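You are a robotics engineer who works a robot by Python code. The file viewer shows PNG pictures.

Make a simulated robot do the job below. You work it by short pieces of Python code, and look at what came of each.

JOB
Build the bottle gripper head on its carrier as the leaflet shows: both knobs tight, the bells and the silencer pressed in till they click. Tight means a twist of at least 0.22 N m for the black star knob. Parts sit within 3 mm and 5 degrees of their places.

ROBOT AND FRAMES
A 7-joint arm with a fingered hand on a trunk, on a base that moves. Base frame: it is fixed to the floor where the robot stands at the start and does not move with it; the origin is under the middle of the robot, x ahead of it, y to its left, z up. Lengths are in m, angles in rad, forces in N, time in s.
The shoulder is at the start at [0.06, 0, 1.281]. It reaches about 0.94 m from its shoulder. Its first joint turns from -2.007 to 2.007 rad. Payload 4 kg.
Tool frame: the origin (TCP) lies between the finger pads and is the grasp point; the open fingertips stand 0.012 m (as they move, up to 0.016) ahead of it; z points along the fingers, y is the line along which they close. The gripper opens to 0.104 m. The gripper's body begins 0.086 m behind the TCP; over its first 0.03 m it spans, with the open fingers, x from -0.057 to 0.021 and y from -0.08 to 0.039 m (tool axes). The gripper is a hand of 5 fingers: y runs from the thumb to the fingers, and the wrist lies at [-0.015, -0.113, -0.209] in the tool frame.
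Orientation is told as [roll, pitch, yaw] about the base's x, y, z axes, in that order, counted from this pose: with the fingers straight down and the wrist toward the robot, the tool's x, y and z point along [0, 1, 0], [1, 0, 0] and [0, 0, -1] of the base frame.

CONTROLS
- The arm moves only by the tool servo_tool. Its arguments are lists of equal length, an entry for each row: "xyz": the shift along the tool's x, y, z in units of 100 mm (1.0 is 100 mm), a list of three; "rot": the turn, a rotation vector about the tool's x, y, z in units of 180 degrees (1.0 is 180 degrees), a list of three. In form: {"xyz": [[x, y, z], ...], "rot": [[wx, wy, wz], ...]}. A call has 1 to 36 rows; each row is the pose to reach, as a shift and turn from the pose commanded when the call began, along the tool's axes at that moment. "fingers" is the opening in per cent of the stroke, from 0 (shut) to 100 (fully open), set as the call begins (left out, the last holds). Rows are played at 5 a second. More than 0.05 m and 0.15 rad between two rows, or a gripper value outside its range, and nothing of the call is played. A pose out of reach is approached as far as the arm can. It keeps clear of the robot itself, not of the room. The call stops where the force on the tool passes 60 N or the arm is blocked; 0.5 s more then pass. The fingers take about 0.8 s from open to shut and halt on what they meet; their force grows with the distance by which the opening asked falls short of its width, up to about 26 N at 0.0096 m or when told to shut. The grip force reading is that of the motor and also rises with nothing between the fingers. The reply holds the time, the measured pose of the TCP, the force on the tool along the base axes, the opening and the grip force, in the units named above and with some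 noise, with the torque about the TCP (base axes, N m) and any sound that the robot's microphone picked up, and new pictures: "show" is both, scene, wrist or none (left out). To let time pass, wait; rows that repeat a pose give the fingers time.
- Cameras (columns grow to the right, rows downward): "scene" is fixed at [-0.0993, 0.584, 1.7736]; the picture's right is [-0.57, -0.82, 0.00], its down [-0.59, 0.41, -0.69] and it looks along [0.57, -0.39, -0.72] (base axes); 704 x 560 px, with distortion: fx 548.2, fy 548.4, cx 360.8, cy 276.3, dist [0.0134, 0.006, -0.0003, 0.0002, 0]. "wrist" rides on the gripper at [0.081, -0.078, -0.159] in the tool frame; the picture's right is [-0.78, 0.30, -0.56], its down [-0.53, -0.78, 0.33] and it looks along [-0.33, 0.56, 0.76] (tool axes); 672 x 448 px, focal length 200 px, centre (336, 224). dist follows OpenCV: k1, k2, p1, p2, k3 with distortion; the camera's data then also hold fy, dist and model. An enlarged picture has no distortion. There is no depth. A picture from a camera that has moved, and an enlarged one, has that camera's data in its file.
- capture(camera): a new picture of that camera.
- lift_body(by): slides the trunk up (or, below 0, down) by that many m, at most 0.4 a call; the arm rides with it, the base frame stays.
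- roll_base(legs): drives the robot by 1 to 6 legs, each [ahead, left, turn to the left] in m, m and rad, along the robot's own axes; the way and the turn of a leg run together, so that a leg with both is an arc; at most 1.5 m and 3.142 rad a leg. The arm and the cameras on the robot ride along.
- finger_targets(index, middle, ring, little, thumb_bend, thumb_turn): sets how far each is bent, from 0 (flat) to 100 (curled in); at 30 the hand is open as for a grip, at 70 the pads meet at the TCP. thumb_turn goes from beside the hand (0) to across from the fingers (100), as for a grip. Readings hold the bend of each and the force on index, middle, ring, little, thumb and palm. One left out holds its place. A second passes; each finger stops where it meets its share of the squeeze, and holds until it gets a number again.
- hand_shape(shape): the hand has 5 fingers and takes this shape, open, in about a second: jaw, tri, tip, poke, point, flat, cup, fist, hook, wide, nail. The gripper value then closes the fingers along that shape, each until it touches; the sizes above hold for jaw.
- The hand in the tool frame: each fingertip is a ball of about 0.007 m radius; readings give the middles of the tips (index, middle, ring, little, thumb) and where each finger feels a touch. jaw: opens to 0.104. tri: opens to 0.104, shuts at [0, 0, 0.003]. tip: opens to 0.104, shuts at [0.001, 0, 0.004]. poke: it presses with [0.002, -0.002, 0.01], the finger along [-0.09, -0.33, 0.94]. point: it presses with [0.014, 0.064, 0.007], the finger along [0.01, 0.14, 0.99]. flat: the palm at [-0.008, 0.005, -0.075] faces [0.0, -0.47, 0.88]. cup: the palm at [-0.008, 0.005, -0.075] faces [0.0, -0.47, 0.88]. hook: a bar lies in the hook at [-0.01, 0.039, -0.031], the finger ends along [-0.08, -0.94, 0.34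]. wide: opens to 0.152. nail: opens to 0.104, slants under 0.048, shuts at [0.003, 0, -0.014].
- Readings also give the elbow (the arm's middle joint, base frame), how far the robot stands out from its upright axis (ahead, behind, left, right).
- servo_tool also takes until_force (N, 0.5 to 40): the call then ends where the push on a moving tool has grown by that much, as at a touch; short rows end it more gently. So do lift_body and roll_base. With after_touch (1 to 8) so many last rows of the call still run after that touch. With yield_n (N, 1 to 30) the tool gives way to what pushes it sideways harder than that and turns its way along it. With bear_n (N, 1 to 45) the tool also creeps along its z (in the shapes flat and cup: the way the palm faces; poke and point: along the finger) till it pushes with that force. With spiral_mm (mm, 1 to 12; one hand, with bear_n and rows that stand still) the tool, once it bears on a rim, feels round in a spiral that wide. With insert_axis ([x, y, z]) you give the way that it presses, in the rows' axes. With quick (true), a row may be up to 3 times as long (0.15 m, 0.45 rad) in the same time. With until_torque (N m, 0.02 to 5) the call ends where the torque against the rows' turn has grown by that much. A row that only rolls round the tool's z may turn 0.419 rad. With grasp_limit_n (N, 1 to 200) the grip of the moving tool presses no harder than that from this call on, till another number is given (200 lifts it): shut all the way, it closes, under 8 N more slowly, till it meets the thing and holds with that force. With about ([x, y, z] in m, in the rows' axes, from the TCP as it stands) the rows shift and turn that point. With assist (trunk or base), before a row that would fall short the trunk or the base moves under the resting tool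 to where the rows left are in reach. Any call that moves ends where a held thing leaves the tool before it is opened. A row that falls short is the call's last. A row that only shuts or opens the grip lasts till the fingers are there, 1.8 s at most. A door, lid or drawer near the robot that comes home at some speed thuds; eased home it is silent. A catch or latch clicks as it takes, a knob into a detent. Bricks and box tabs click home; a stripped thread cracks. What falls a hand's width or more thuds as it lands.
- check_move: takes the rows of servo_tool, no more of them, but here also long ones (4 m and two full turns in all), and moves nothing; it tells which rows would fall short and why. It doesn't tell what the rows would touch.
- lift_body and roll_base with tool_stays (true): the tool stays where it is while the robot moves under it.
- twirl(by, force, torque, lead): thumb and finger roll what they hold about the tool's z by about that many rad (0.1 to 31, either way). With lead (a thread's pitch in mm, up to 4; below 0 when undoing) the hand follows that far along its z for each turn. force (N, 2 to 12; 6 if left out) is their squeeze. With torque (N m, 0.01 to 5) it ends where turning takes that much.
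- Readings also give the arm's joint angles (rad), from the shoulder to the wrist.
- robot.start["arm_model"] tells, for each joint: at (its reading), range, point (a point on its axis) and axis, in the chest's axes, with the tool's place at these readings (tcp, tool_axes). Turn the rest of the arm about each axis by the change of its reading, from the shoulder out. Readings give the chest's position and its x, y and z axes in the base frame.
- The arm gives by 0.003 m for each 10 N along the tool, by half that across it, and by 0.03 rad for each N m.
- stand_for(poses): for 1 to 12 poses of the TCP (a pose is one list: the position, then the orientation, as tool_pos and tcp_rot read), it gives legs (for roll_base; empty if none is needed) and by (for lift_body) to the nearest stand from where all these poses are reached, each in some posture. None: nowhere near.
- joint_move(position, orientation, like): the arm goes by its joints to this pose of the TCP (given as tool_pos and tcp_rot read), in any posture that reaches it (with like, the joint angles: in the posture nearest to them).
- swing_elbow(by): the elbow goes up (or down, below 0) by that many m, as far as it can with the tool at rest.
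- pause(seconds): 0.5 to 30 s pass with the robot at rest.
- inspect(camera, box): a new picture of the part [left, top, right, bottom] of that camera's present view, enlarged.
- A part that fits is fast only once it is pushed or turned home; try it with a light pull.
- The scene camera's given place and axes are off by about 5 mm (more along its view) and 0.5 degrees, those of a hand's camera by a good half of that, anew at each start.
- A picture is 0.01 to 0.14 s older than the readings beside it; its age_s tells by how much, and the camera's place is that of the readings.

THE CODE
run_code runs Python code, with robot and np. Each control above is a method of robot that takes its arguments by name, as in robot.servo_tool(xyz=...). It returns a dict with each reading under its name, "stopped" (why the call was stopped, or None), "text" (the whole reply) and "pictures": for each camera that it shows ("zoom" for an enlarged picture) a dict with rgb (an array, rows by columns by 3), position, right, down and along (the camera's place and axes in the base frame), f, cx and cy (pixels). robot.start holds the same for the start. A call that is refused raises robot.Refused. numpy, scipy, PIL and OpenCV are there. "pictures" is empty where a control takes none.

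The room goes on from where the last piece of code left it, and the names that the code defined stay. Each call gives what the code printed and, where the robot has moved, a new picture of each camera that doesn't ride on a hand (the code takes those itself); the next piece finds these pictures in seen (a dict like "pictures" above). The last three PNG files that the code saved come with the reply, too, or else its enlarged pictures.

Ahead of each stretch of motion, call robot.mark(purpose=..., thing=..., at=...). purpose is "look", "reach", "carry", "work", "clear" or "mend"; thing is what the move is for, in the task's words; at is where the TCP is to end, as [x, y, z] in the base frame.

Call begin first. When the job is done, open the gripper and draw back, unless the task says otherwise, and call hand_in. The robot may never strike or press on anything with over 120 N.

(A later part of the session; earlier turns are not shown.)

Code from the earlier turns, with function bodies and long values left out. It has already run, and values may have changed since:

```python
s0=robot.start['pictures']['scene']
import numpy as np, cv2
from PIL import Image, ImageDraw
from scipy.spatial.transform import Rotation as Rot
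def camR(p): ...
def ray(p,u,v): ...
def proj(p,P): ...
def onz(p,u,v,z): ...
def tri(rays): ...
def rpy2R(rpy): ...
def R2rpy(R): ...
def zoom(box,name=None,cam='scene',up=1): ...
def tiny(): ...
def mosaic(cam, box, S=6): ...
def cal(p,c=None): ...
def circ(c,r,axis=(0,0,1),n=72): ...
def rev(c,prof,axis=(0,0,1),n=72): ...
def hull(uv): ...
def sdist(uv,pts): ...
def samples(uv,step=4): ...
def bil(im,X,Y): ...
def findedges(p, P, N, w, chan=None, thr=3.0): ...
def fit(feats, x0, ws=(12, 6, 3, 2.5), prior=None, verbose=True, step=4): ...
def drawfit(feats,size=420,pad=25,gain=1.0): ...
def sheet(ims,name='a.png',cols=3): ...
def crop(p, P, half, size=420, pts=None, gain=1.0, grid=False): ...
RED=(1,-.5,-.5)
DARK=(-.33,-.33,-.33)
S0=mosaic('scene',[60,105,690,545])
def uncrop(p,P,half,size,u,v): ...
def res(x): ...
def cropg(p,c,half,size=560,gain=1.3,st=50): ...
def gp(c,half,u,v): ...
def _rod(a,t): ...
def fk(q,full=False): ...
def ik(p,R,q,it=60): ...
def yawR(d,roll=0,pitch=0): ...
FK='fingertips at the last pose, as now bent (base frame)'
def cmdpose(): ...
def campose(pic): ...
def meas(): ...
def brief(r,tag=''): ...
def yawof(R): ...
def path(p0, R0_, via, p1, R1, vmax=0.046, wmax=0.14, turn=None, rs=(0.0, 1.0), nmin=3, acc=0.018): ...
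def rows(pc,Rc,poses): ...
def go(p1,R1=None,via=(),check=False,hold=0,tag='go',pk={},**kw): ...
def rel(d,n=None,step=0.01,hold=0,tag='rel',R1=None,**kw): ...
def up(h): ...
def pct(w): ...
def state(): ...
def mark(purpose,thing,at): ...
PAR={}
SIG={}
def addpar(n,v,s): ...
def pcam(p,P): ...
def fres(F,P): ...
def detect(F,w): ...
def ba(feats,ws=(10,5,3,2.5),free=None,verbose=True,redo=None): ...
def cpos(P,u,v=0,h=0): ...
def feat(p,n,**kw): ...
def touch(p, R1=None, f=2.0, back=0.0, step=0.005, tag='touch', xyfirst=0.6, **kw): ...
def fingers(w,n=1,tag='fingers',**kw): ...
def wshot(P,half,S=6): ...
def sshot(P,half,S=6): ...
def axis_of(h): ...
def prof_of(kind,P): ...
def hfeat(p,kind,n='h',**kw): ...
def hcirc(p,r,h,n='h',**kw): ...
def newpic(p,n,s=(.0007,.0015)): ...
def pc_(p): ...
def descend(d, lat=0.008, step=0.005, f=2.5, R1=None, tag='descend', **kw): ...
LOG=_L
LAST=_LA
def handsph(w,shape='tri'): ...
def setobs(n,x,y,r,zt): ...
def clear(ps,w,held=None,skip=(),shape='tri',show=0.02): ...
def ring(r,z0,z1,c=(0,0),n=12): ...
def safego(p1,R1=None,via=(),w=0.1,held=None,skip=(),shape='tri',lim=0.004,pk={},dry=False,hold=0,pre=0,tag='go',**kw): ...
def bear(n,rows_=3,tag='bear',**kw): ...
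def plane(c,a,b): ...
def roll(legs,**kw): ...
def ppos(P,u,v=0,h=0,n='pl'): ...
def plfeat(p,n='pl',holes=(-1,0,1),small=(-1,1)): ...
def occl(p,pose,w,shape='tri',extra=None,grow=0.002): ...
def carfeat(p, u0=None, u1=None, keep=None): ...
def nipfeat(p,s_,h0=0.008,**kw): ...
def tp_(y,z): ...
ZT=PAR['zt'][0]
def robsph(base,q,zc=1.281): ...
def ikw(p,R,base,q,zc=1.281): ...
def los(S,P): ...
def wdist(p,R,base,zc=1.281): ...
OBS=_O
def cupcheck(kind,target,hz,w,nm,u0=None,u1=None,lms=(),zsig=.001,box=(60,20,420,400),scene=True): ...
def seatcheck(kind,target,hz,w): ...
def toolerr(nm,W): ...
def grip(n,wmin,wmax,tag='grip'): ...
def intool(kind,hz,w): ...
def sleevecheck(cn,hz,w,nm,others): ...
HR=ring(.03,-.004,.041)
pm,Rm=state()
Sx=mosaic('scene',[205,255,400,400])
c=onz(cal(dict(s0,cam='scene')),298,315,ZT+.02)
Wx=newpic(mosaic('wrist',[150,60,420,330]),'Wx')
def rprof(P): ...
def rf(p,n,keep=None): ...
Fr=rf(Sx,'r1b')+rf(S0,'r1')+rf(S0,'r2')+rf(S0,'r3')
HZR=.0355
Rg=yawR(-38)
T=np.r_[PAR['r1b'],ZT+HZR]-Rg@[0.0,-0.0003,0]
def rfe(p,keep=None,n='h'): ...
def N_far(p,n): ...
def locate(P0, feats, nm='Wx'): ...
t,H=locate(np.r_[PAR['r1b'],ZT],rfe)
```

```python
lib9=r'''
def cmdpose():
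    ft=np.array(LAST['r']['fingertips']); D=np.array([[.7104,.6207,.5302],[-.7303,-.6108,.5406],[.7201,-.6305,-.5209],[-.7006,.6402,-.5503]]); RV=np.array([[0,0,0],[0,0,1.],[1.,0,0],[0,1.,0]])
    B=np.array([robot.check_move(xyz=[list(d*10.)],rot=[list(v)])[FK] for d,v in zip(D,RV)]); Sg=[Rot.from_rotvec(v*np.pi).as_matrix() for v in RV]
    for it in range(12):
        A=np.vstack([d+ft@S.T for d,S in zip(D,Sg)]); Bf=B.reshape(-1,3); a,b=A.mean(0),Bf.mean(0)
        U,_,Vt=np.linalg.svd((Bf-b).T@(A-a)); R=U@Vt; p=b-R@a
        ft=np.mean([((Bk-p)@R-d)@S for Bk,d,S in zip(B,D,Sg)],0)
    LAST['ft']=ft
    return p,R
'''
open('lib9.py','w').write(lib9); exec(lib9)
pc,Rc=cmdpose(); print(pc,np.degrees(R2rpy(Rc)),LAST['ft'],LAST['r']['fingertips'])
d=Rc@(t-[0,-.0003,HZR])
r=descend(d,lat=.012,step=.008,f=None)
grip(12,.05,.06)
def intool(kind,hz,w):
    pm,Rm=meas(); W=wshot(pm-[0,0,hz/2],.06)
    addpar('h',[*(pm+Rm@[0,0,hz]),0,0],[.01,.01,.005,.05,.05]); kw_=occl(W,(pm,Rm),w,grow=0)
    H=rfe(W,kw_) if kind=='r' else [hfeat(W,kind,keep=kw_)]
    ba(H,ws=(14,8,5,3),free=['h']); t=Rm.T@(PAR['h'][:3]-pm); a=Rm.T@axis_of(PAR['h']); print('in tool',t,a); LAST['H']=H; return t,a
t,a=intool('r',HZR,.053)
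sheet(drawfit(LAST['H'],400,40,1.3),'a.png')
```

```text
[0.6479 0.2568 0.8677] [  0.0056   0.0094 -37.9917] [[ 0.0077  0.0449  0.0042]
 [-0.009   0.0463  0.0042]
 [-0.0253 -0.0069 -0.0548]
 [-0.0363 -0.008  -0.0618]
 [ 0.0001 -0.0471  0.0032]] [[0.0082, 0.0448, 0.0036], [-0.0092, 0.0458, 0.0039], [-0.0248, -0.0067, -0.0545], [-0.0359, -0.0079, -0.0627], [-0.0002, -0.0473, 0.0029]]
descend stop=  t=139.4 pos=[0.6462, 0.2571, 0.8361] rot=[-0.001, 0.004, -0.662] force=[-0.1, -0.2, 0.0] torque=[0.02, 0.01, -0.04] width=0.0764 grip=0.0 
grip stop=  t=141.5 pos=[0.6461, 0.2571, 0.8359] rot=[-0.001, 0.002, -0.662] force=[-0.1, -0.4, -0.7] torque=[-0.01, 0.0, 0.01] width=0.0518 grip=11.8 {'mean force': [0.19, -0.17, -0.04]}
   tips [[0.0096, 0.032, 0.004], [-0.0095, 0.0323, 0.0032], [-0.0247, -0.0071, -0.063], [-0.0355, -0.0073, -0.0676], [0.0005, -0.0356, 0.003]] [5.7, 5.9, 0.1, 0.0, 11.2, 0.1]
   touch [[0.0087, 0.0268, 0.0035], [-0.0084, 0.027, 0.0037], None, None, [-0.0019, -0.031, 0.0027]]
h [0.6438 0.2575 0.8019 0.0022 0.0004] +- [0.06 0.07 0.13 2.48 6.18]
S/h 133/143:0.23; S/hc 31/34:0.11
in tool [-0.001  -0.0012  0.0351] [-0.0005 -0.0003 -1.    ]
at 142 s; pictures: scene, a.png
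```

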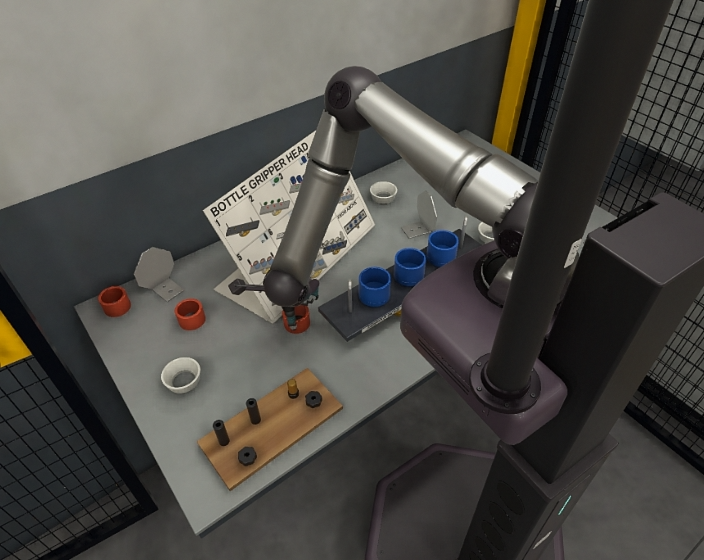

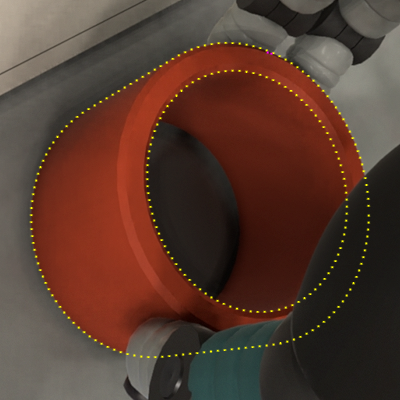

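```python
def sleevecheck(cn,hz,w,nm,others,scene=True):
    pm,Rm=state()
    W=newpic(mosaic('wrist',(130,110,400,360)),nm)
    ko=occl(W,(pm,Rm),w,extra=np.array([[0,0,z,.032] for z in (hz-.037,hz-.02,hz-.007)]))
    F=[hfeat(W,'b',cn,keep=ko)]+[hfeat(W,'b',o,keep=ko) for o in others]
    ba(F,ws=(20,12,6,3),free=[nm])
    addpar('h',[*(pm+Rm@[0,0,hz]),0,0],[.01,.01,.003,.05,.05]); kw_=occl(W,(pm,Rm),w,grow=0)
    H=rfe(W,kw_)
    target=PAR[cn][:3]+[0,0,.056]
    ba(H,ws=(14,8,5,3),free=['h']); dw=PAR['h'][:3]-target; e=toolerr(nm,W); print('wrist only',dw,PAR['h'][3:],'lag',e)
    pt,Rt=campose(cal(W,PAR[nm])); print('in tool',Rt.T@(PAR['h'][:3]-pt),'tips',LAST['ft'][[0,1,4]].ravel())
    ims=drawfit(H+F[:1],400,10,1.3); ds=dw
    if scene:
        Sx=sshot(pm-[0,0,.03],.07); SIG['h']=(PAR['h'].copy(),np.array([.01,.01,.0005,.003,.003]))
        H2=[hfeat(Sx,'r',keep=occl(Sx,(pm,Rm),w,grow=0))]; ba(H2,ws=(10,6,3),free=['h']); ds=PAR['h'][:3]-target; print('scene only',ds); ims+=drawfit(H2,400,40,1.3)
    sheet(ims,'a.png'); return dw,ds,e
OBS.pop('r1'); HR=ring(.03,-.0095,.0355); Rg=yawR(-25)
T=PAR['c3'][:3]+[0,0,.056]-Rg@t
mark('carry','red sleeve',T-[0,0,.022])
r=safego(T+[0,0,.006],Rg,via=[up(.13),[0.66,0.08,0.985],T+[0.01,0.015,.045]],w=.06,held=HR,pk=dict(acc=0.009,vmax=.04),tail=(.009,3))
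dw,ds,e=sleevecheck('c3',t[2],.052,'W11',['c2'])
```

```text
20 rows; clearance {'c3': (0.005, 19, 49), 'leaflet': (0.017, 0, 50), 'car': (0.017, 2, 55)} | every row is in reach
go stop=  t=146.9 pos=[0.5806, -0.1099, 0.9626] rot=[0.0, 0.002, -0.435] force=[0.4, 0.8, -0.7] torque=[0.01, 0.0, 0.0] width=0.0509 grip=11.6 
   elbow [0.3936, -0.1614, 1.5019] q [0.963, 0.888, 0.431, 2.286, 0.206, -0.623, -0.56]
cmd [ 0.5801 -0.11    0.9619] [  0.02  -0.   -25.  ] meas [ 0.5802 -0.1101  0.9616] [  0.1   -0.04 -24.92] q [0.963, 0.888, 0.431, 2.286, 0.206, -0.623, -0.56]
W11 [-0.0006  0.0003 -0.0008 -0.0013  0.0025  0.0002] +- [0.16 0.22 0.09 0.75 0.73 0.91]
W11/c3 128/131:0.15; W11/c2 348/353:0.21
h [ 0.5769 -0.1116  0.9267  0.0013 -0.035 ] +- [0.07 0.11 0.11 3.23 7.75]
W11/h 109/142:0.21; W11/hc 30/35:0.13
wrist only [-0.0017 -0.0013  0.0059] [ 0.0013 -0.035 ] lag [-0.0007  0.0004  0.    ]
in tool [-0.0028 -0.0014  0.0352] tips [ 0.0092  0.0308  0.004  -0.0091  0.0319  0.004   0.0001 -0.0353  0.003 ]
h [ 0.577  -0.1116  0.9268  0.0028 -0.0337] +- [0.38 0.4  0.47 2.77 2.8 ]
S/h 84/84:0.15
scene only [-0.0017 -0.0013  0.006 ]
at 147 s; pictures: scene, a.png
```

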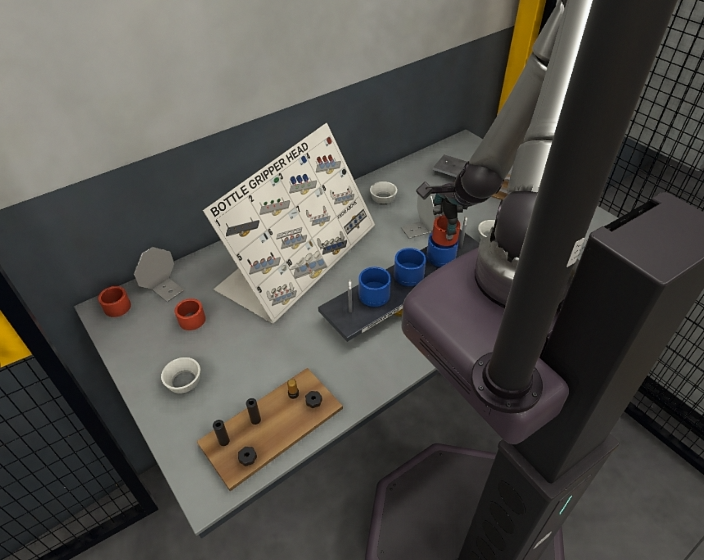

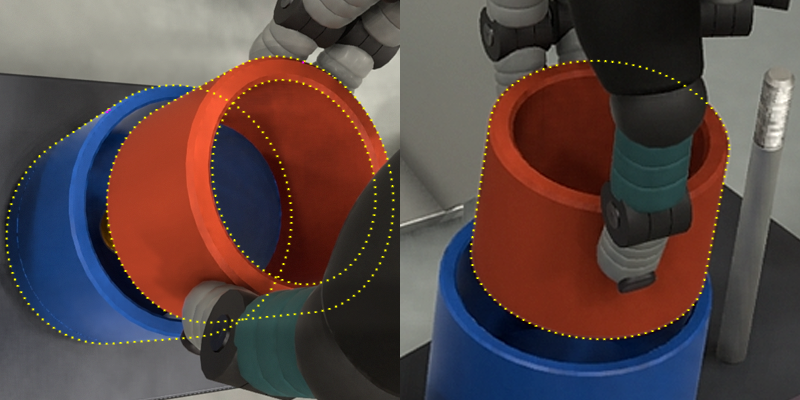

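```python
def align(P,a,target,e,k=0.65,Rc=None):
    # turn the tool so that axis a is upright and P comes over target; gives (d_xy, R1)
    pc,Rc=LOG[-1][3],LOG[-1][4]; a=np.array(a)/np.linalg.norm(a); rv=np.cross(a,[0,0,1.]); Q=Rot.from_rotvec(rv).as_matrix()
    off=np.array(P)-(pc+e); d=np.array(target)-(pc+e+Q@off)+k*e
    return d,Q@Rc
tg=PAR['c3'][:3]+[0,0,.056]
d,R1=align(tg+(dw+ds)/2,axis_of(PAR['h']),tg,e); print(d)
r=descend([d[0],d[1],0.935-LOG[-1][3][2]],lat=.004,step=.005,f=4,R1=R1)
print(r['finger forces'],r['fingertips'])
pm,Rm=state(); Wx=wshot(pm-[0,0,.02],.06); Sx=sshot(pm-[0,0,.02],.06)
sheet([crop(Wx,pm-[0,0,.02],.06,350,gain=1.3),crop(Sx,pm-[0,0,.02],.06,350,gain=1.4)],'a.png')
```

```text
[ 0.0011  0.0027 -0.006 ]
descend stop=  t=148.8 pos=[0.5815, -0.1064, 0.9345] rot=[-0.029, -0.021, -0.434] force=[-0.3, -0.1, -0.6] torque=[0.01, -0.02, 0.0] width=0.0505 grip=12.2 
[5.0, 6.5, 0.0, 0.0, 11.0, 0.1] [[0.0086, 0.0304, 0.0033], [-0.0095, 0.0323, 0.0032], [-0.0247, -0.0036, -0.0649], [-0.0368, -0.0052, -0.071], [0.0002, -0.0348, 0.0037]]
cmd [ 0.5812 -0.1073  0.9349] [ -1.66  -0.96 -24.99] meas [ 0.5819 -0.1051  0.9349] [ -1.61  -1.18 -24.95] q [0.913, 0.993, 0.4, 2.265, 0.194, -0.742, -0.562]
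at 149 s; pictures: scene, a.png
```

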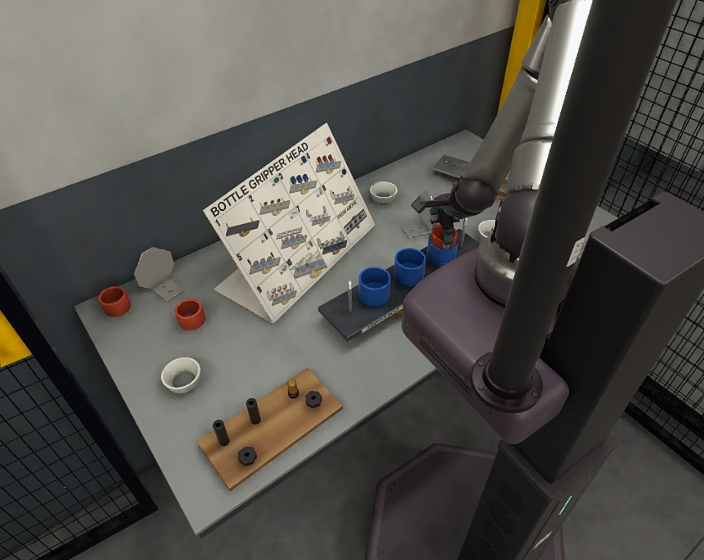

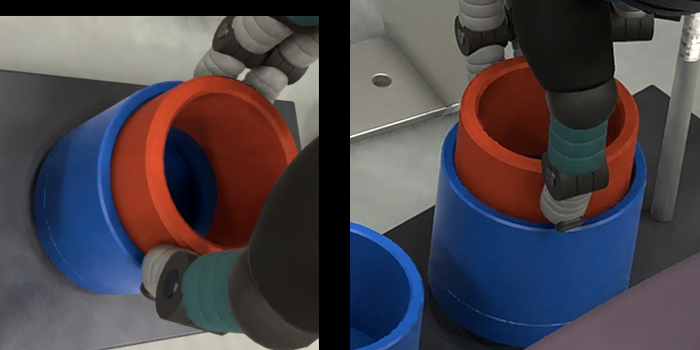

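```python
mark('clear','red sleeve',pm)
fingers(0.076)
Sx=sshot(PAR['c3'][:3]+[0,0,.05],.06)
im0=crop(Sx,PAR['c3'][:3]+[0,0,.05],.06,400,gain=1.4); sheet([im0],'a.png')
```

```text
fingers stop=  t=150.3 pos=[0.5813, -0.1068, 0.9341] rot=[-0.029, -0.021, -0.434] force=[0.3, 0.3, 0.5] torque=[-0.01, 0.01, 0.0] width=0.0763 grip=0.0 {'mean force': [0.14, -0.11, -0.17]}
   tips [[0.0077, 0.0455, 0.0044], [-0.0086, 0.0443, 0.0034], [-0.0252, -0.0076, -0.0571], [-0.0368, -0.0085, -0.063], [-0.0003, -0.0464, 0.0036]] [0.0, 0.0, 0.0, 0.0, 0.1, 0.1]
at 150 s; pictures: scene, a.png
```

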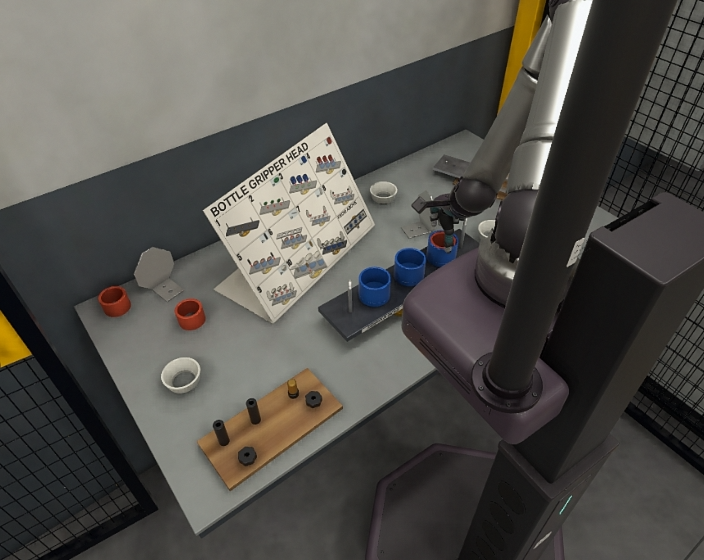

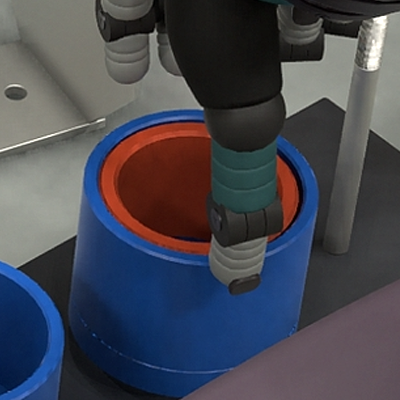

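```python
def rprof_fix(): pass
Rg=yawR(12); T=np.r_[PAR['r2'],ZT+HZR]
mark('reach','red sleeve',T)
r=safego(T+[0,0,.03],Rg,via=[up(.06),[0.60,0.15,1.0],[0.66,0.42,0.99],T+[0,0,.11]],w=.078,skip=('c3',),pk=dict(acc=0.013),tail=(.008,2))
t,H=locate(np.r_[PAR['r2'],ZT],rfe)
pc,Rc=LOG[-1][3:5]
print(clear([(T,Rg)],.078,show=.03))
assert np.hypot(t[0],t[1])<.004
r=descend(Rc@(t-[0.0005,-.0003,HZR]),lat=.012,step=.008,f=None)
grip(10,.048,.06)
t,a=intool('r',HZR,.053)
sheet(drawfit(LAST['H'],300,40,1.3),'a.png')
```

```text
22 rows; clearance {'r2': (0.015, 21, 5)} | every row is in reach
go stop=  t=156.1 pos=[0.7908, 0.4502, 0.8681] rot=[-0.004, -0.001, 0.209] force=[-1.6, 1.0, 0.5] torque=[0.01, 0.0, -0.02] width=0.0757 grip=0.0 
   elbow [0.571, 0.1758, 1.3111] q [-0.332, 1.485, 0.648, 1.094, 1.26, -0.642, -1.496]
cmd [0.7897 0.4509 0.8672] [-0.    0.02 12.  ] meas [0.7893 0.4512 0.8673] [-0.21 -0.19 11.91] q [-0.332, 1.485, 0.648, 1.094, 1.26, -0.642, -1.496]
h [ 0.7897  0.4505  0.8019  0.0001 -0.0008] +- [0.06 0.05 0.11 1.7  1.54]
Wx/h 214/216:0.19; Wx/hc 82/82:0.11
in tool [-0.0005  0.0001  0.0654]
{'r2': (0.008, 0, 10)}
descend stop=  t=157.5 pos=[0.7916, 0.4487, 0.838] rot=[-0.004, -0.001, 0.209] force=[-0.6, 0.0, -0.7] torque=[-0.01, -0.01, 0.02] width=0.0757 grip=0.0 
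grip stop=  t=159.0 pos=[0.7915, 0.4485, 0.8375] rot=[-0.004, 0.001, 0.209] force=[-0.3, 0.0, -0.1] torque=[0.02, 0.02, -0.03] width=0.0537 grip=10.1 {'mean force': [0.09, -0.21, 0.07]}
   tips [[0.0087, 0.0347, 0.005], [-0.0082, 0.0342, 0.0038], [-0.025, -0.008, -0.058], [-0.0356, -0.0079, -0.0653], [0.0002, -0.0343, 0.0037]] [4.2, 4.6, 0.1, 0.0, 8.6, 0.0]
   touch [[0.0071, 0.0299, 0.0038], [-0.0066, 0.0286, 0.0043], None, None, [0.0015, -0.0295, 0.0027]]
h [ 0.7901  0.4503  0.8022  0.0112 -0.0112] +- [0.08 0.06 0.12 6.8  3.33]
S/h 137/147:0.12; S/hc 27/30:0.06
in tool [0.0005 0.0005 0.0362] [-0.0168  0.0107 -0.9998]
at 159 s; pictures: scene, a.png
```

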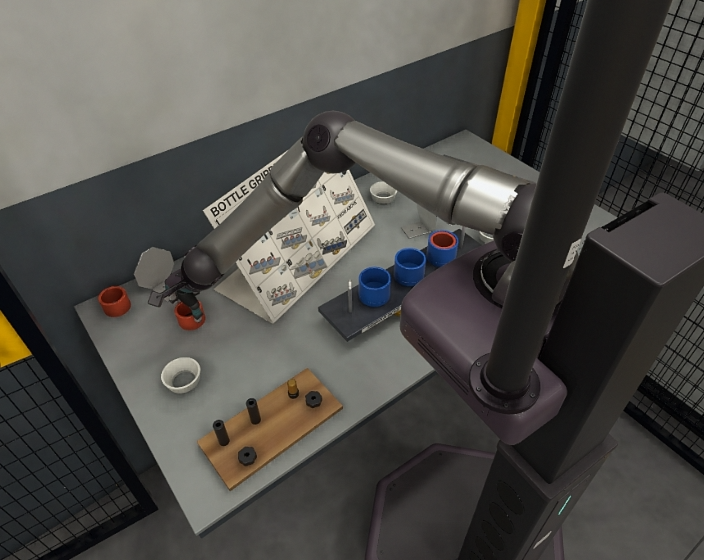

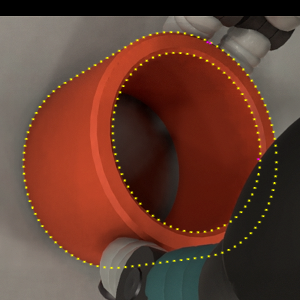

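```python
OBS.pop('r2'); Rg=yawR(-8)
T=PAR['c2'][:3]+[0,0,.056]-Rg@t
mark('carry','red sleeve',T-[0,0,.022])
r=safego(T+[0,0,.006],Rg,via=[up(.07),[0.63,0.40,0.95],[0.635,0.14,0.995],T+[0.008,0.015,.045]],w=.06,held=HR,pk=dict(acc=0.011,vmax=.044),tail=(.009,3))
dw,ds,e=sleevecheck('c2',t[2],.052,'W12',['c1'])
tg=PAR['c2'][:3]+[0,0,.056]
d,R1=align(tg+(dw+ds)/2,axis_of(PAR['h']),tg,e); print(d)
```

```text
22 rows; clearance {'c2': (0.007, 21, 49)} | every row is in reach
go stop=  t=164.7 pos=[0.5749, -0.0069, 0.9612] rot=[-0.001, -0.001, -0.138] force=[0.0, -0.6, -0.2] torque=[0.0, 0.04, -0.02] width=0.0525 grip=10.3 
   elbow [0.4297, -0.1498, 1.4927] q [0.845, 0.937, 0.525, 2.4, 0.182, -0.733, -0.679]
cmd [ 0.5733 -0.0084  0.9629] [ 0.02  0.   -8.  ] meas [ 0.5732 -0.0054  0.9633] [-0.19 -0.02 -7.96] q [0.845, 0.937, 0.525, 2.4, 0.182, -0.733, -0.679]
W12 [-0.0001  0.0006  0.0003 -0.0001  0.0009 -0.0001] +- [0.18 0.23 0.11 0.84 0.73 0.64]
W12/c2 126/127:0.26; W12/c1 319/323:0.24
h [ 0.5726 -0.0052  0.9265  0.021  -0.0259] +- [0.08 0.07 0.11 5.56 5.13]
W12/h 137/145:0.19; W12/hc 29/29:0.12
wrist only [-0.0012  0.0028  0.0057] [ 0.021  -0.0259] lag [-0.0004  0.0025 -0.    ]
in tool [ 0.0008 -0.0004  0.0364] tips [ 0.0091  0.0339  0.004  -0.0091  0.0332  0.004   0.0003 -0.034   0.003 ]
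h [ 0.5725 -0.0053  0.9266  0.0212 -0.0254] +- [0.38 0.34 0.47 2.8  2.77]
S/h 70/70:0.08
scene only [-0.0012  0.0027  0.0058]
[ 0.0001 -0.0002 -0.0058]
at 165 s; pictures: scene, a.png
```

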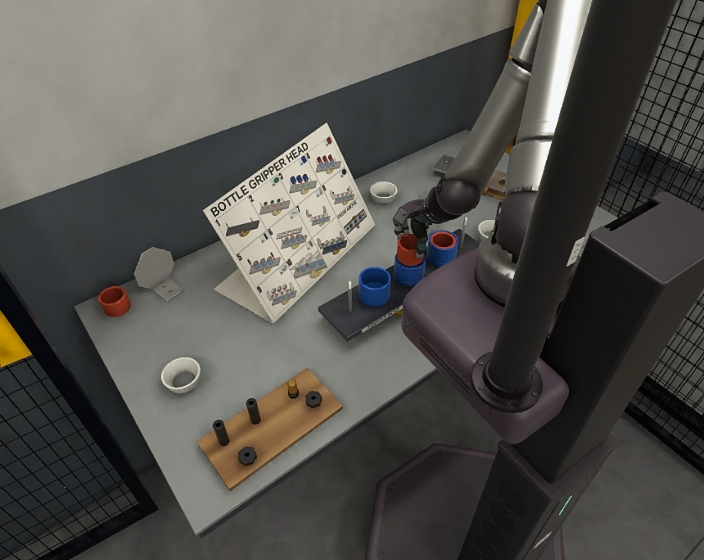

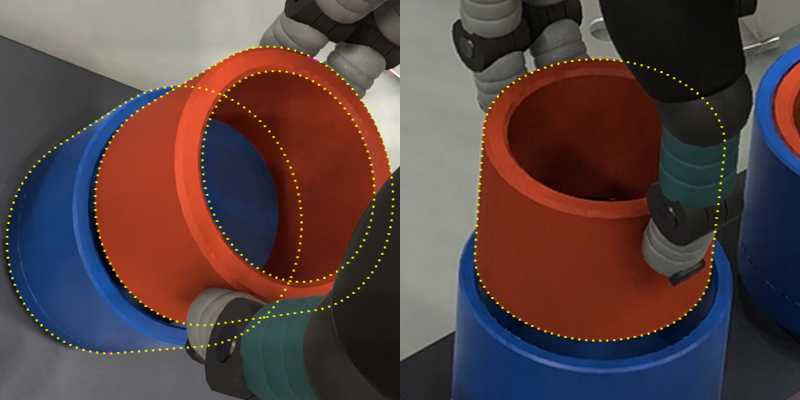

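```python
d,R1=align(tg+(dw+ds)/2,axis_of(PAR['h']),tg,e,k=.5)
r=descend([d[0],d[1],0.9355-LOG[-1][3][2]],lat=.004,step=.005,f=4,R1=R1)
assert not r['stopped']
pm,Rm=state()
mark('clear','red sleeve',pm)
fingers(0.076)
Sx=sshot(tg,.06); sheet([crop(Sx,tg,.06,350,gain=1.4)],'a.png')
```

```text
descend stop=  t=166.8 pos=[0.5729, -0.0093, 0.9352] rot=[-0.022, -0.023, -0.139] force=[-0.8, 0.5, -0.5] torque=[0.01, -0.01, 0.01] width=0.0522 grip=10.0 
cmd [ 0.5735 -0.0091  0.9356] [-1.26 -1.4  -7.98] meas [ 0.5718 -0.0084  0.9363] [-1.22 -1.37 -7.94] q [0.822, 1.058, 0.482, 2.368, 0.12, -0.845, -0.682]
fingers stop=  t=168.3 pos=[0.5732, -0.0089, 0.9352] rot=[-0.022, -0.023, -0.139] force=[0.5, 0.1, 0.5] torque=[0.02, 0.01, -0.05] width=0.0758 grip=0.0 {'mean force': [0.18, 0.13, -0.27]}
   tips [[0.0088, 0.0451, 0.0035], [-0.0092, 0.0446, 0.0044], [-0.0249, -0.0076, -0.0564], [-0.0361, -0.0083, -0.0617], [0.0002, -0.0455, 0.0038]] [0.1, 0.0, 0.0, 0.0, 0.0, 0.1]
at 168 s; pictures: scene, a.png
```

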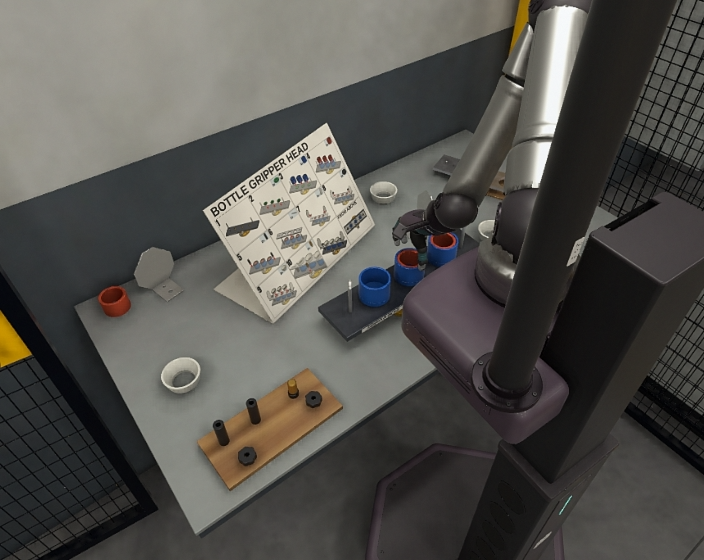

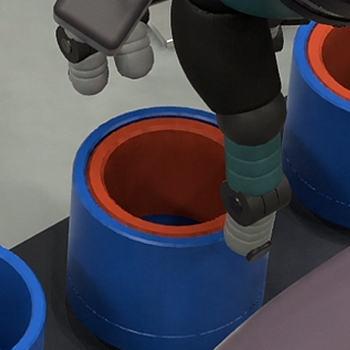

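```python
Rg=yawR(36); T=np.r_[PAR['r3'],ZT+HZR]
print(clear([(T,Rg)],.076,show=.03))
mark('reach','red sleeve',T)
r=safego([0.63,0.30,0.99],yawR(20),via=[up(.065),[0.60,0.12,1.0]],w=.076,skip=('c2',),pk=dict(acc=0.015))
b=r['robot x, y, heading']
r=roll([[0.22-b[0],0.26-b[1],0]])
r=safego(T+[0,0,.03],Rg,via=[[0.80,0.57,0.99],T+[-.005,0,.11]],w=.076,pk=dict(acc=0.012),tail=(.008,2))
t,H=locate(np.r_[PAR['r3'],ZT],rfe)
pc,Rc=LOG[-1][3:5]
WG=newpic(mosaic('wrist',[150,120,470,448]),'WG')
Image.fromarray(WG['rgb']).resize((WG['rgb'].shape[1]//3,WG['rgb'].shape[0]//3),Image.LANCZOS).save('a.png')
```

```text
{'r3': (0.007, 0, 10), 'GL3': (0.025, 0, 24), 'GL4': (0.015, 0, 23), 'wall': (0.017, 0, 7)}
11 rows; clearance {} | every row is in reach
go stop=  t=171.8 pos=[0.631, 0.3006, 0.9913] rot=[-0.001, 0.003, 0.348] force=[0.4, 0.8, 0.8] torque=[-0.03, -0.01, 0.01] width=0.0758 grip=0.0 
   elbow [0.5195, 0.0597, 1.4972] q [0.009, 0.915, 0.668, 2.087, 0.826, -0.642, -0.977]
roll stop=  t=173.9 pos=[0.6712, 0.5041, 0.9908] rot=[-0.003, 0.002, 0.344] force=[0.1, -0.3, 1.5] torque=[-0.01, 0.03, 0.01] width=0.0758 grip=0.1 
   base [0.2216, 0.2692, -0.009] chest [0.2227, 0.2687, 1.2831] elbow [0.5571, 0.2631, 1.4963]
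13 rows; clearance {'r3': (0.014, 12, 10), 'wall': (0.017, 10, 7)} | every row is in reach
go stop=  t=176.9 pos=[0.9282, 0.5786, 0.8675] rot=[0.004, 0.001, 0.626] force=[-0.4, 0.3, -0.2] torque=[0.02, 0.0, 0.0] width=0.0758 grip=0.1 
   elbow [0.6311, 0.2939, 1.2645] q [-0.086, 1.625, 0.824, 0.815, 1.883, -0.374, -2.833]
cmd [0.9263 0.5793 0.8674] [-0.02 -0.   36.  ] meas [0.9271 0.5802 0.8683] [ 0.25 -0.13 35.85] q [-0.086, 1.625, 0.824, 0.815, 1.883, -0.374, -2.833]
h [ 0.9271  0.5793  0.8024  0.0007 -0.0007] +- [0.07 0.05 0.11 1.84 1.37]
Wx/h 208/214:0.25; Wx/hc 81/81:0.15
in tool [-0.001  -0.0007  0.0659]
at 177 s; pictures: scene, a.png
```

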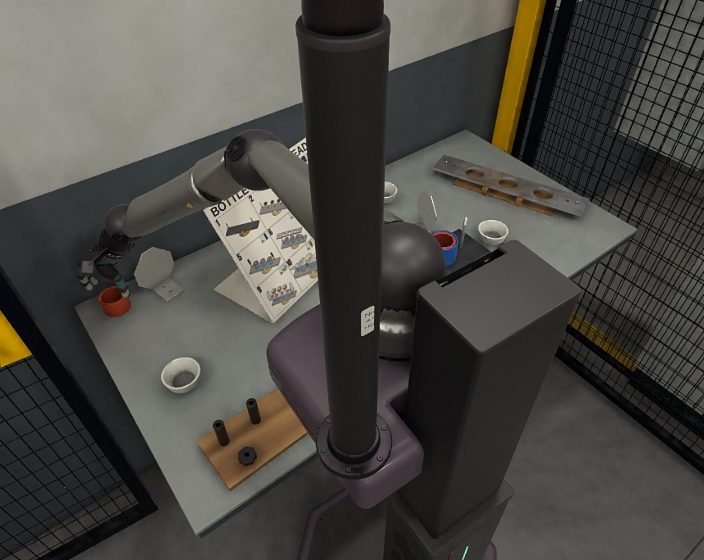

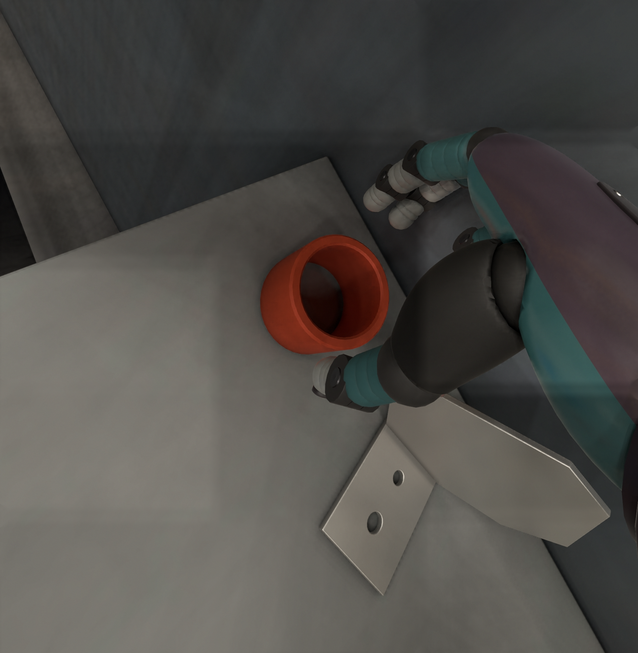

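```python
des=np.array([0.0005,-.0003,HZR])
d=0.5*Rc@(t-des)+0.5*(np.r_[PAR['r3'],ZT]-Rc@des-pc); print(d)
print(robot.check_move(**rows(pc,Rc,[(pc+d,Rc)]))['text'].split('finger')[0])
r=descend(d,lat=.012,step=.008,f=None)
grip(10,.048,.06)
t,a=intool('r',HZR,.053)
OBS.pop('r3'); Rg=yawR(-12)
T=PAR['c1'][:3]+[0,0,.056]-Rg@t
VIA=[up(.10),[0.70,0.52,0.96],[0.635,0.30,0.98],[0.64,0.14,0.99],T+[0.008,0.003,.04]]
ps=safego(T+[0,0,.006],Rg,via=VIA,w=.06,held=HR,pk=dict(acc=0.012,vmax=.046),tail=(.009,3),dry=True)
sheet(drawfit(LAST['H'],300,40,1.3),'a.png')
```

```text
[ 0.0005 -0.0008 -0.0303]
every row is in reach

descend stop=  t=178.4 pos=[0.9269, 0.5792, 0.8364] rot=[0.006, 0.001, 0.626] force=[0.2, -0.1, -0.2] torque=[0.01, 0.01, -0.02] width=0.0758 grip=0.1 
grip stop=  t=179.9 pos=[0.9271, 0.5789, 0.8361] rot=[0.004, 0.001, 0.626] force=[0.2, 0.4, -0.7] torque=[0.02, 0.01, 0.03] width=0.0528 grip=10.7 {'mean force': [-0.02, 0.18, -0.03]}
   tips [[0.0086, 0.0336, 0.0035], [-0.0093, 0.0339, 0.004], [-0.025, -0.0065, -0.0572], [-0.0361, -0.0082, -0.0633], [0.0005, -0.0358, 0.0032]] [4.3, 4.6, 0.0, 0.0, 8.7, 0.1]
   touch [[0.0083, 0.029, 0.004], [-0.0073, 0.0291, 0.0046], None, None, [0.0007, -0.0284, 0.0031]]
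h [ 0.9276  0.5794  0.8012 -0.0006  0.0013] +- [0.08 0.05 0.14 7.21 2.07]
S/h 135/147:0.17; S/hc 26/29:0.07
in tool [-0.0005  0.0001  0.0351] [ 0.0036  0.0019 -1.    ]
24 rows; clearance {'GL4': (0.018, 0, 16), 'c1': (0.005, 23, 49), 'wall': (0.017, 0, 21)} | every row is in reach
at 180 s; pictures: scene, a.png
```

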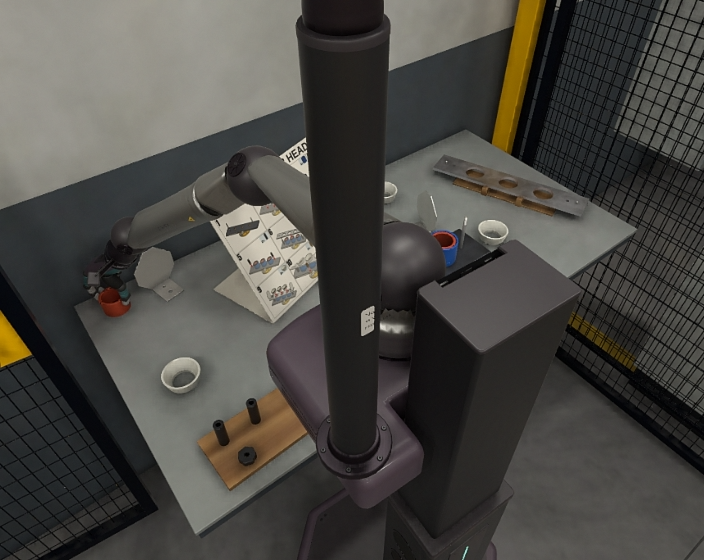

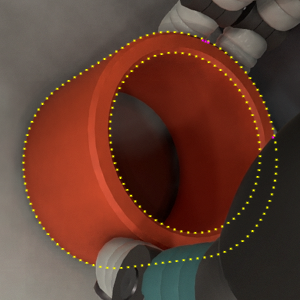

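```python
mark('carry','red sleeve',T-[0,0,.022])
r=safego(T+[0,0,.006],Rg,via=VIA,w=.06,held=HR,pk=dict(acc=0.012,vmax=.046),tail=(.009,3))
pm,Rm=state()
W=newpic(mosaic('wrist',(90,70,400,360)),'W13')
ko=occl(W,(pm,Rm),.052,extra=np.array([[0,0,z,.032] for z in (0,.015,.028)]))
F=[hfeat(W,'b','c1',keep=ko),carfeat(W,0.05,None,ko)]
ba(F,ws=(20,12,6,3),free=['W13'])
addpar('h',[*(pm+Rm@t),0,0],[.01,.01,.003,.05,.05]); H=rfe(W,occl(W,(pm,Rm),.052,grow=0))
tg=PAR['c1'][:3]+[0,0,.056]
ba(H,ws=(14,8,5,3),free=['h']); dw=PAR['h'][:3]-tg; e=toolerr('W13',W); print('wrist only',dw,PAR['h'][3:],'lag',e)
d,R1=align(tg+dw,axis_of(PAR['h']),tg,e,k=.5); print(d)
sheet(drawfit(H+F[:1],450,10,1.3),'a.png')
```

```text
24 rows; clearance {'GL4': (0.018, 0, 16), 'c1': (0.005, 23, 49), 'wall': (0.017, 0, 21)} | every row is in reach
go stop=  t=185.9 pos=[0.5681, 0.0948, 0.9617] rot=[0.002, 0.002, -0.21] force=[-0.4, 0.4, -0.4] torque=[-0.02, 0.01, 0.0] width=0.0519 grip=9.9 
   elbow [0.3618, -0.0019, 1.4864] q [1.29, 0.937, 0.534, 2.368, -0.091, -0.548, -0.761]
cmd [0.5692 0.0949 0.9621] [ -0.    -0.03 -12.  ] meas [0.5672 0.0955 0.9627] [  0.07   0.03 -12.03] q [1.29, 0.937, 0.534, 2.368, -0.091, -0.548, -0.761]
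W13 [-0.0006 -0.0003  0.0019  0.0004  0.0014  0.0024] +- [0.29 0.27 0.2  0.99 1.14 0.71]
W13/c1 126/133:0.25; W13/car 92/168:0.98
h [ 0.5678  0.0953  0.9256  0.0018 -0.0207] +- [0.07 0.07 0.12 5.09 5.3 ]
W13/h 134/146:0.23; W13/hc 25/30:0.09
wrist only [-0.0015  0.001   0.0049] [ 0.0018 -0.0207] lag [-0.0008  0.0002 -0.0011]
[ 0.001  -0.0002 -0.0054]
at 186 s; pictures: scene, a.png
```

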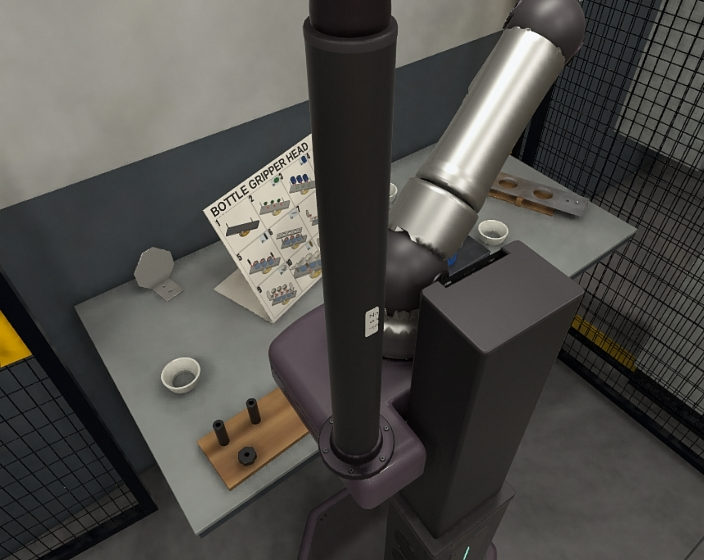

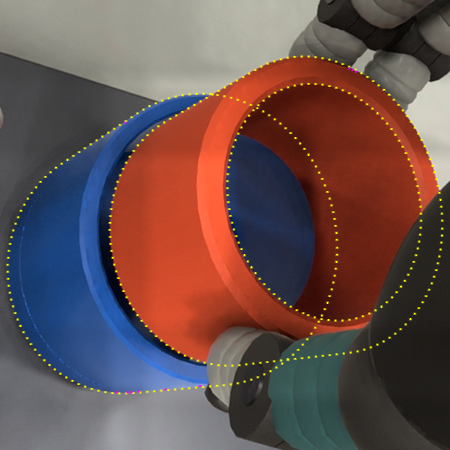

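```python
r=descend([d[0],d[1],0.9355-LOG[-1][3][2]],lat=.004,step=.005,f=4,R1=R1)
assert not r['stopped']
pm,Rm=state()
mark('clear','red sleeve',pm)
fingers(0.072)
Wx=wshot(tg,.06); im0=crop(Wx,tg,.06,350,gain=1.3)
addpar('dp',[.010,.0635],[.001,.003]); ZB=ZT+.012; ims=[]
for n,c in (('p1',(.469,.448)),('p2',(.462,.518))):
    addpar(n,[*c,ZB,0,0],[.02,.02,.0002,.0005,.0005]); Fp=[hfeat(S0,'p',n)]
    ba(Fp,ws=(20,10,5,3),free=[n,'dp']); setobs(n,*PAR[n][:2],.01,ZB+.064); ims+=drawfit(Fp,350,10,1.5)
sheet([im0]+ims,'a.png')
HZP=.055
for n,y in (('p2',-30),('p1',-55)):
    T=PAR[n][:3]+[0,0,HZP]
    ps=safego(T,yawR(y),via=[up(.07),[0.57,0.35,1.0],T+[0,0,.1]],w=.04,skip=('c1',n),dry=True,pk=dict(acc=.013))
```

```text
descend stop=  t=187.8 pos=[0.5701, 0.0946, 0.9347] rot=[-0.016, -0.003, -0.208] force=[0.0, -0.5, -0.2] torque=[0.0, 0.0, -0.01] width=0.0519 grip=9.9 
cmd [0.5701 0.0947 0.9354] [ -1.15  -0.37 -12.  ] meas [0.5694 0.0956 0.9358] [ -1.07  -0.32 -11.98] q [1.246, 1.038, 0.485, 2.337, -0.106, -0.637, -0.785]
fingers stop=  t=189.2 pos=[0.5699, 0.0948, 0.9348] rot=[-0.016, -0.005, -0.208] force=[0.4, 0.6, -0.9] torque=[-0.03, 0.0, 0.0] width=0.0736 grip=0.0 {'mean force': [0.22, -0.22, -0.05]}
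   tips [[0.0093, 0.0429, 0.0033], [-0.0086, 0.0429, 0.0046], [-0.025, -0.0068, -0.0564], [-0.0357, -0.0081, -0.062], [-0.0014, -0.0454, 0.003]] [0.1, 0.0, 0.0, 0.0, 0.0, 0.0]
p1 [ 0.4705  0.4495  0.8138  0.0001 -0.    ] +- [0.16 0.06 0.2  0.5  0.49]
dp [0.01   0.0635] +- [1. 3.]
S/p1 76/79:0.25
p2 [ 0.4639  0.5193  0.8138  0.0001 -0.    ] +- [0.15 0.05 0.2  0.5  0.49]
dp [0.01   0.0635] +- [1. 3.]
S/p2 81/81:0.32
16 rows; clearance {} | would fall short: row 10, 11, 12, 13, 14, 15, 16 (row 10: the arm would meet the robot's body; short by 0.01 m and 0.0 rad; another posture of the arm reaches the last pose; with assist the robot looks for a place from which the rows are in reach)
15 rows; clearance {} | every row is in reach
at 189 s; pictures: scene, a.png
```

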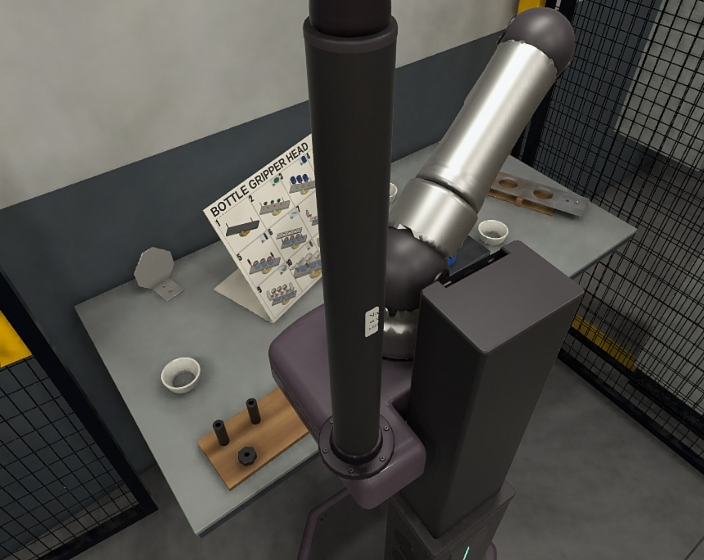

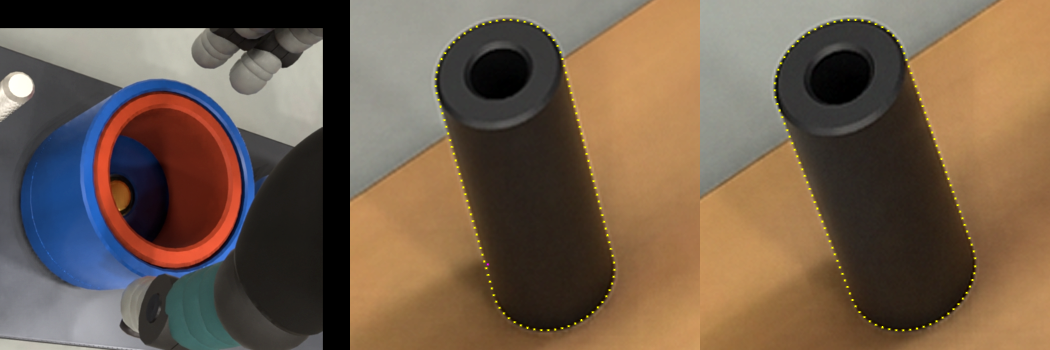

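```python
PAR['dp'][1]=.064
def pfe(p,keep=None,n='h'): return [hfeat(p,'p',n,keep=keep,thr=2),hcirc(p,.0046,.0633,n,keep=(lambda P,N:(N@np.array(N_far(p,n))>0.0)&(keep(P,N) if keep else True)),step=2)]
Rg=yawR(-55); T=PAR['p1'][:3]+[0,0,HZP]
mark('reach','spacer',T)
r=safego(T+[0,0,.028],Rg,via=[up(.06),[0.57,0.33,0.985],T+[0.005,-0.005,.09]],w=.074,skip=('c1',),pk=dict(acc=0.013),tail=(.008,2),fingers=pct(.04))
t,H=locate(PAR['p1'][:3],pfe)
pc,Rc=LOG[-1][3:5]
des=np.array([0.0,.001,HZP])
d=0.5*Rc@(t-des)+0.5*(PAR['p1'][:3]-Rc@des-pc); print(d)
sheet(drawfit(H,400,40,1.5),'a.png')
```

```text
16 rows; clearance {} | every row is in reach
go stop=  t=193.7 pos=[0.4703, 0.4497, 0.8972] rot=[-0.003, -0.003, -0.957] force=[0.1, 0.1, 0.2] torque=[0.02, 0.01, 0.0] width=0.0405 grip=0.2 
   elbow [0.6217, 0.3361, 1.2865] q [-0.213, 1.559, 0.935, 2.135, 1.36, -1.669, 0.218]
cmd [0.4704 0.4494 0.8967] [ -0.     0.02 -54.99] meas [0.4702 0.4499 0.8983] [ -0.27  -0.19 -54.82] q [-0.213, 1.559, 0.935, 2.135, 1.36, -1.669, 0.218]
h [ 0.4701  0.4477  0.814   0.0001 -0.0017] +- [0.05 0.16 0.31 0.91 1.51]
Wx/h 126/126:0.17; Wx/hc 38/38:0.12
in tool [-0.001   0.0015  0.0844]
[-0.0005 -0.     -0.0286]
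at 194 s; pictures: scene, a.png
```

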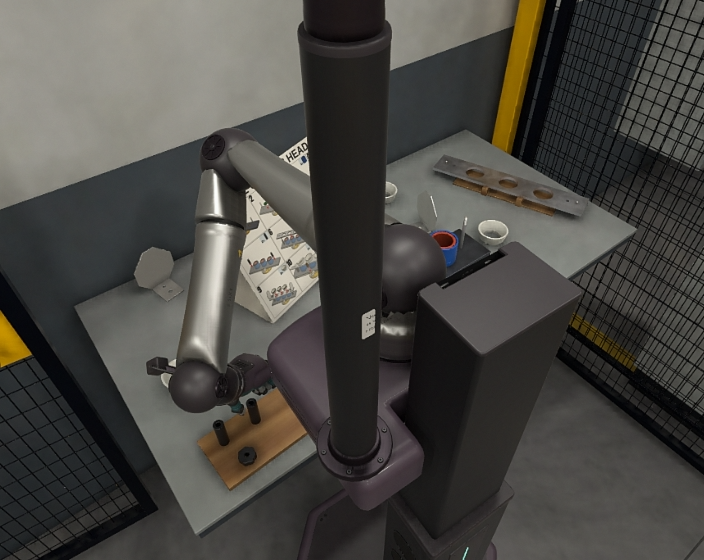

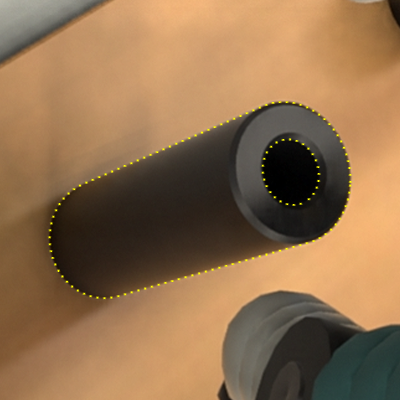

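```python
d[2]-=.002; HZP=.053
r=descend(d,lat=.012,step=.008,f=None)
grip(8,.004,.022)
def intool(kind,hz,w):
    pm,Rm=meas(); W=wshot(pm-[0,0,hz/2],.06)
    addpar('h',[*(pm+Rm@[0,0,hz]),0,0],[.01,.01,.003,.08,.08]); kw_=occl(W,(pm,Rm),w,LAST['r']['shape'],grow=0)
    H=rfe(W,kw_) if kind=='r' else pfe(W,kw_) if kind=='p' else [hfeat(W,kind,keep=kw_)]
    ba(H,ws=(14,8,5,3),free=['h']); t=Rm.T@(PAR['h'][:3]-pm); a=Rm.T@axis_of(PAR['h']); print('in tool',t,a); LAST['H']=H; return t,a
t,a=intool('p',HZP,.016)
sheet(drawfit(LAST['H'],400,40,1.6),'a.png')
```

```text
descend stop=  t=195.1 pos=[0.4699, 0.4486, 0.8664] rot=[-0.003, -0.003, -0.957] force=[0.2, -0.4, 0.8] torque=[0.01, 0.02, 0.0] width=0.0405 grip=0.2 
grip stop=  t=197.4 pos=[0.4695, 0.4488, 0.8661] rot=[-0.003, -0.003, -0.957] force=[0.5, -0.2, 0.4] torque=[-0.02, -0.02, 0.0] width=0.0105 grip=8.2 {'mean force': [-0.01, 0.07, 0.26]}
   tips [[0.0087, 0.0101, 0.0039], [-0.0089, 0.0122, 0.0034], [-0.0254, -0.0074, -0.0625], [-0.0366, -0.0076, -0.0683], [-0.0002, -0.0165, 0.0027]] [4.0, 3.7, 0.0, 0.1, 7.0, 0.0]
   touch [[0.0052, 0.0069, 0.0038], [-0.0048, 0.007, 0.0046], None, None, [0.0007, -0.0101, 0.0032]]
h [ 0.4697  0.4498  0.8122 -0.0276  0.0186] +- [0.05 0.25 0.55 1.21 3.45]
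S/h 65/71:0.09; S/hc 14/14:0.11
in tool [-0.0001  0.0015  0.0537] [-0.0156 -0.0272 -0.9995]
at 197 s; pictures: scene, a.png
```

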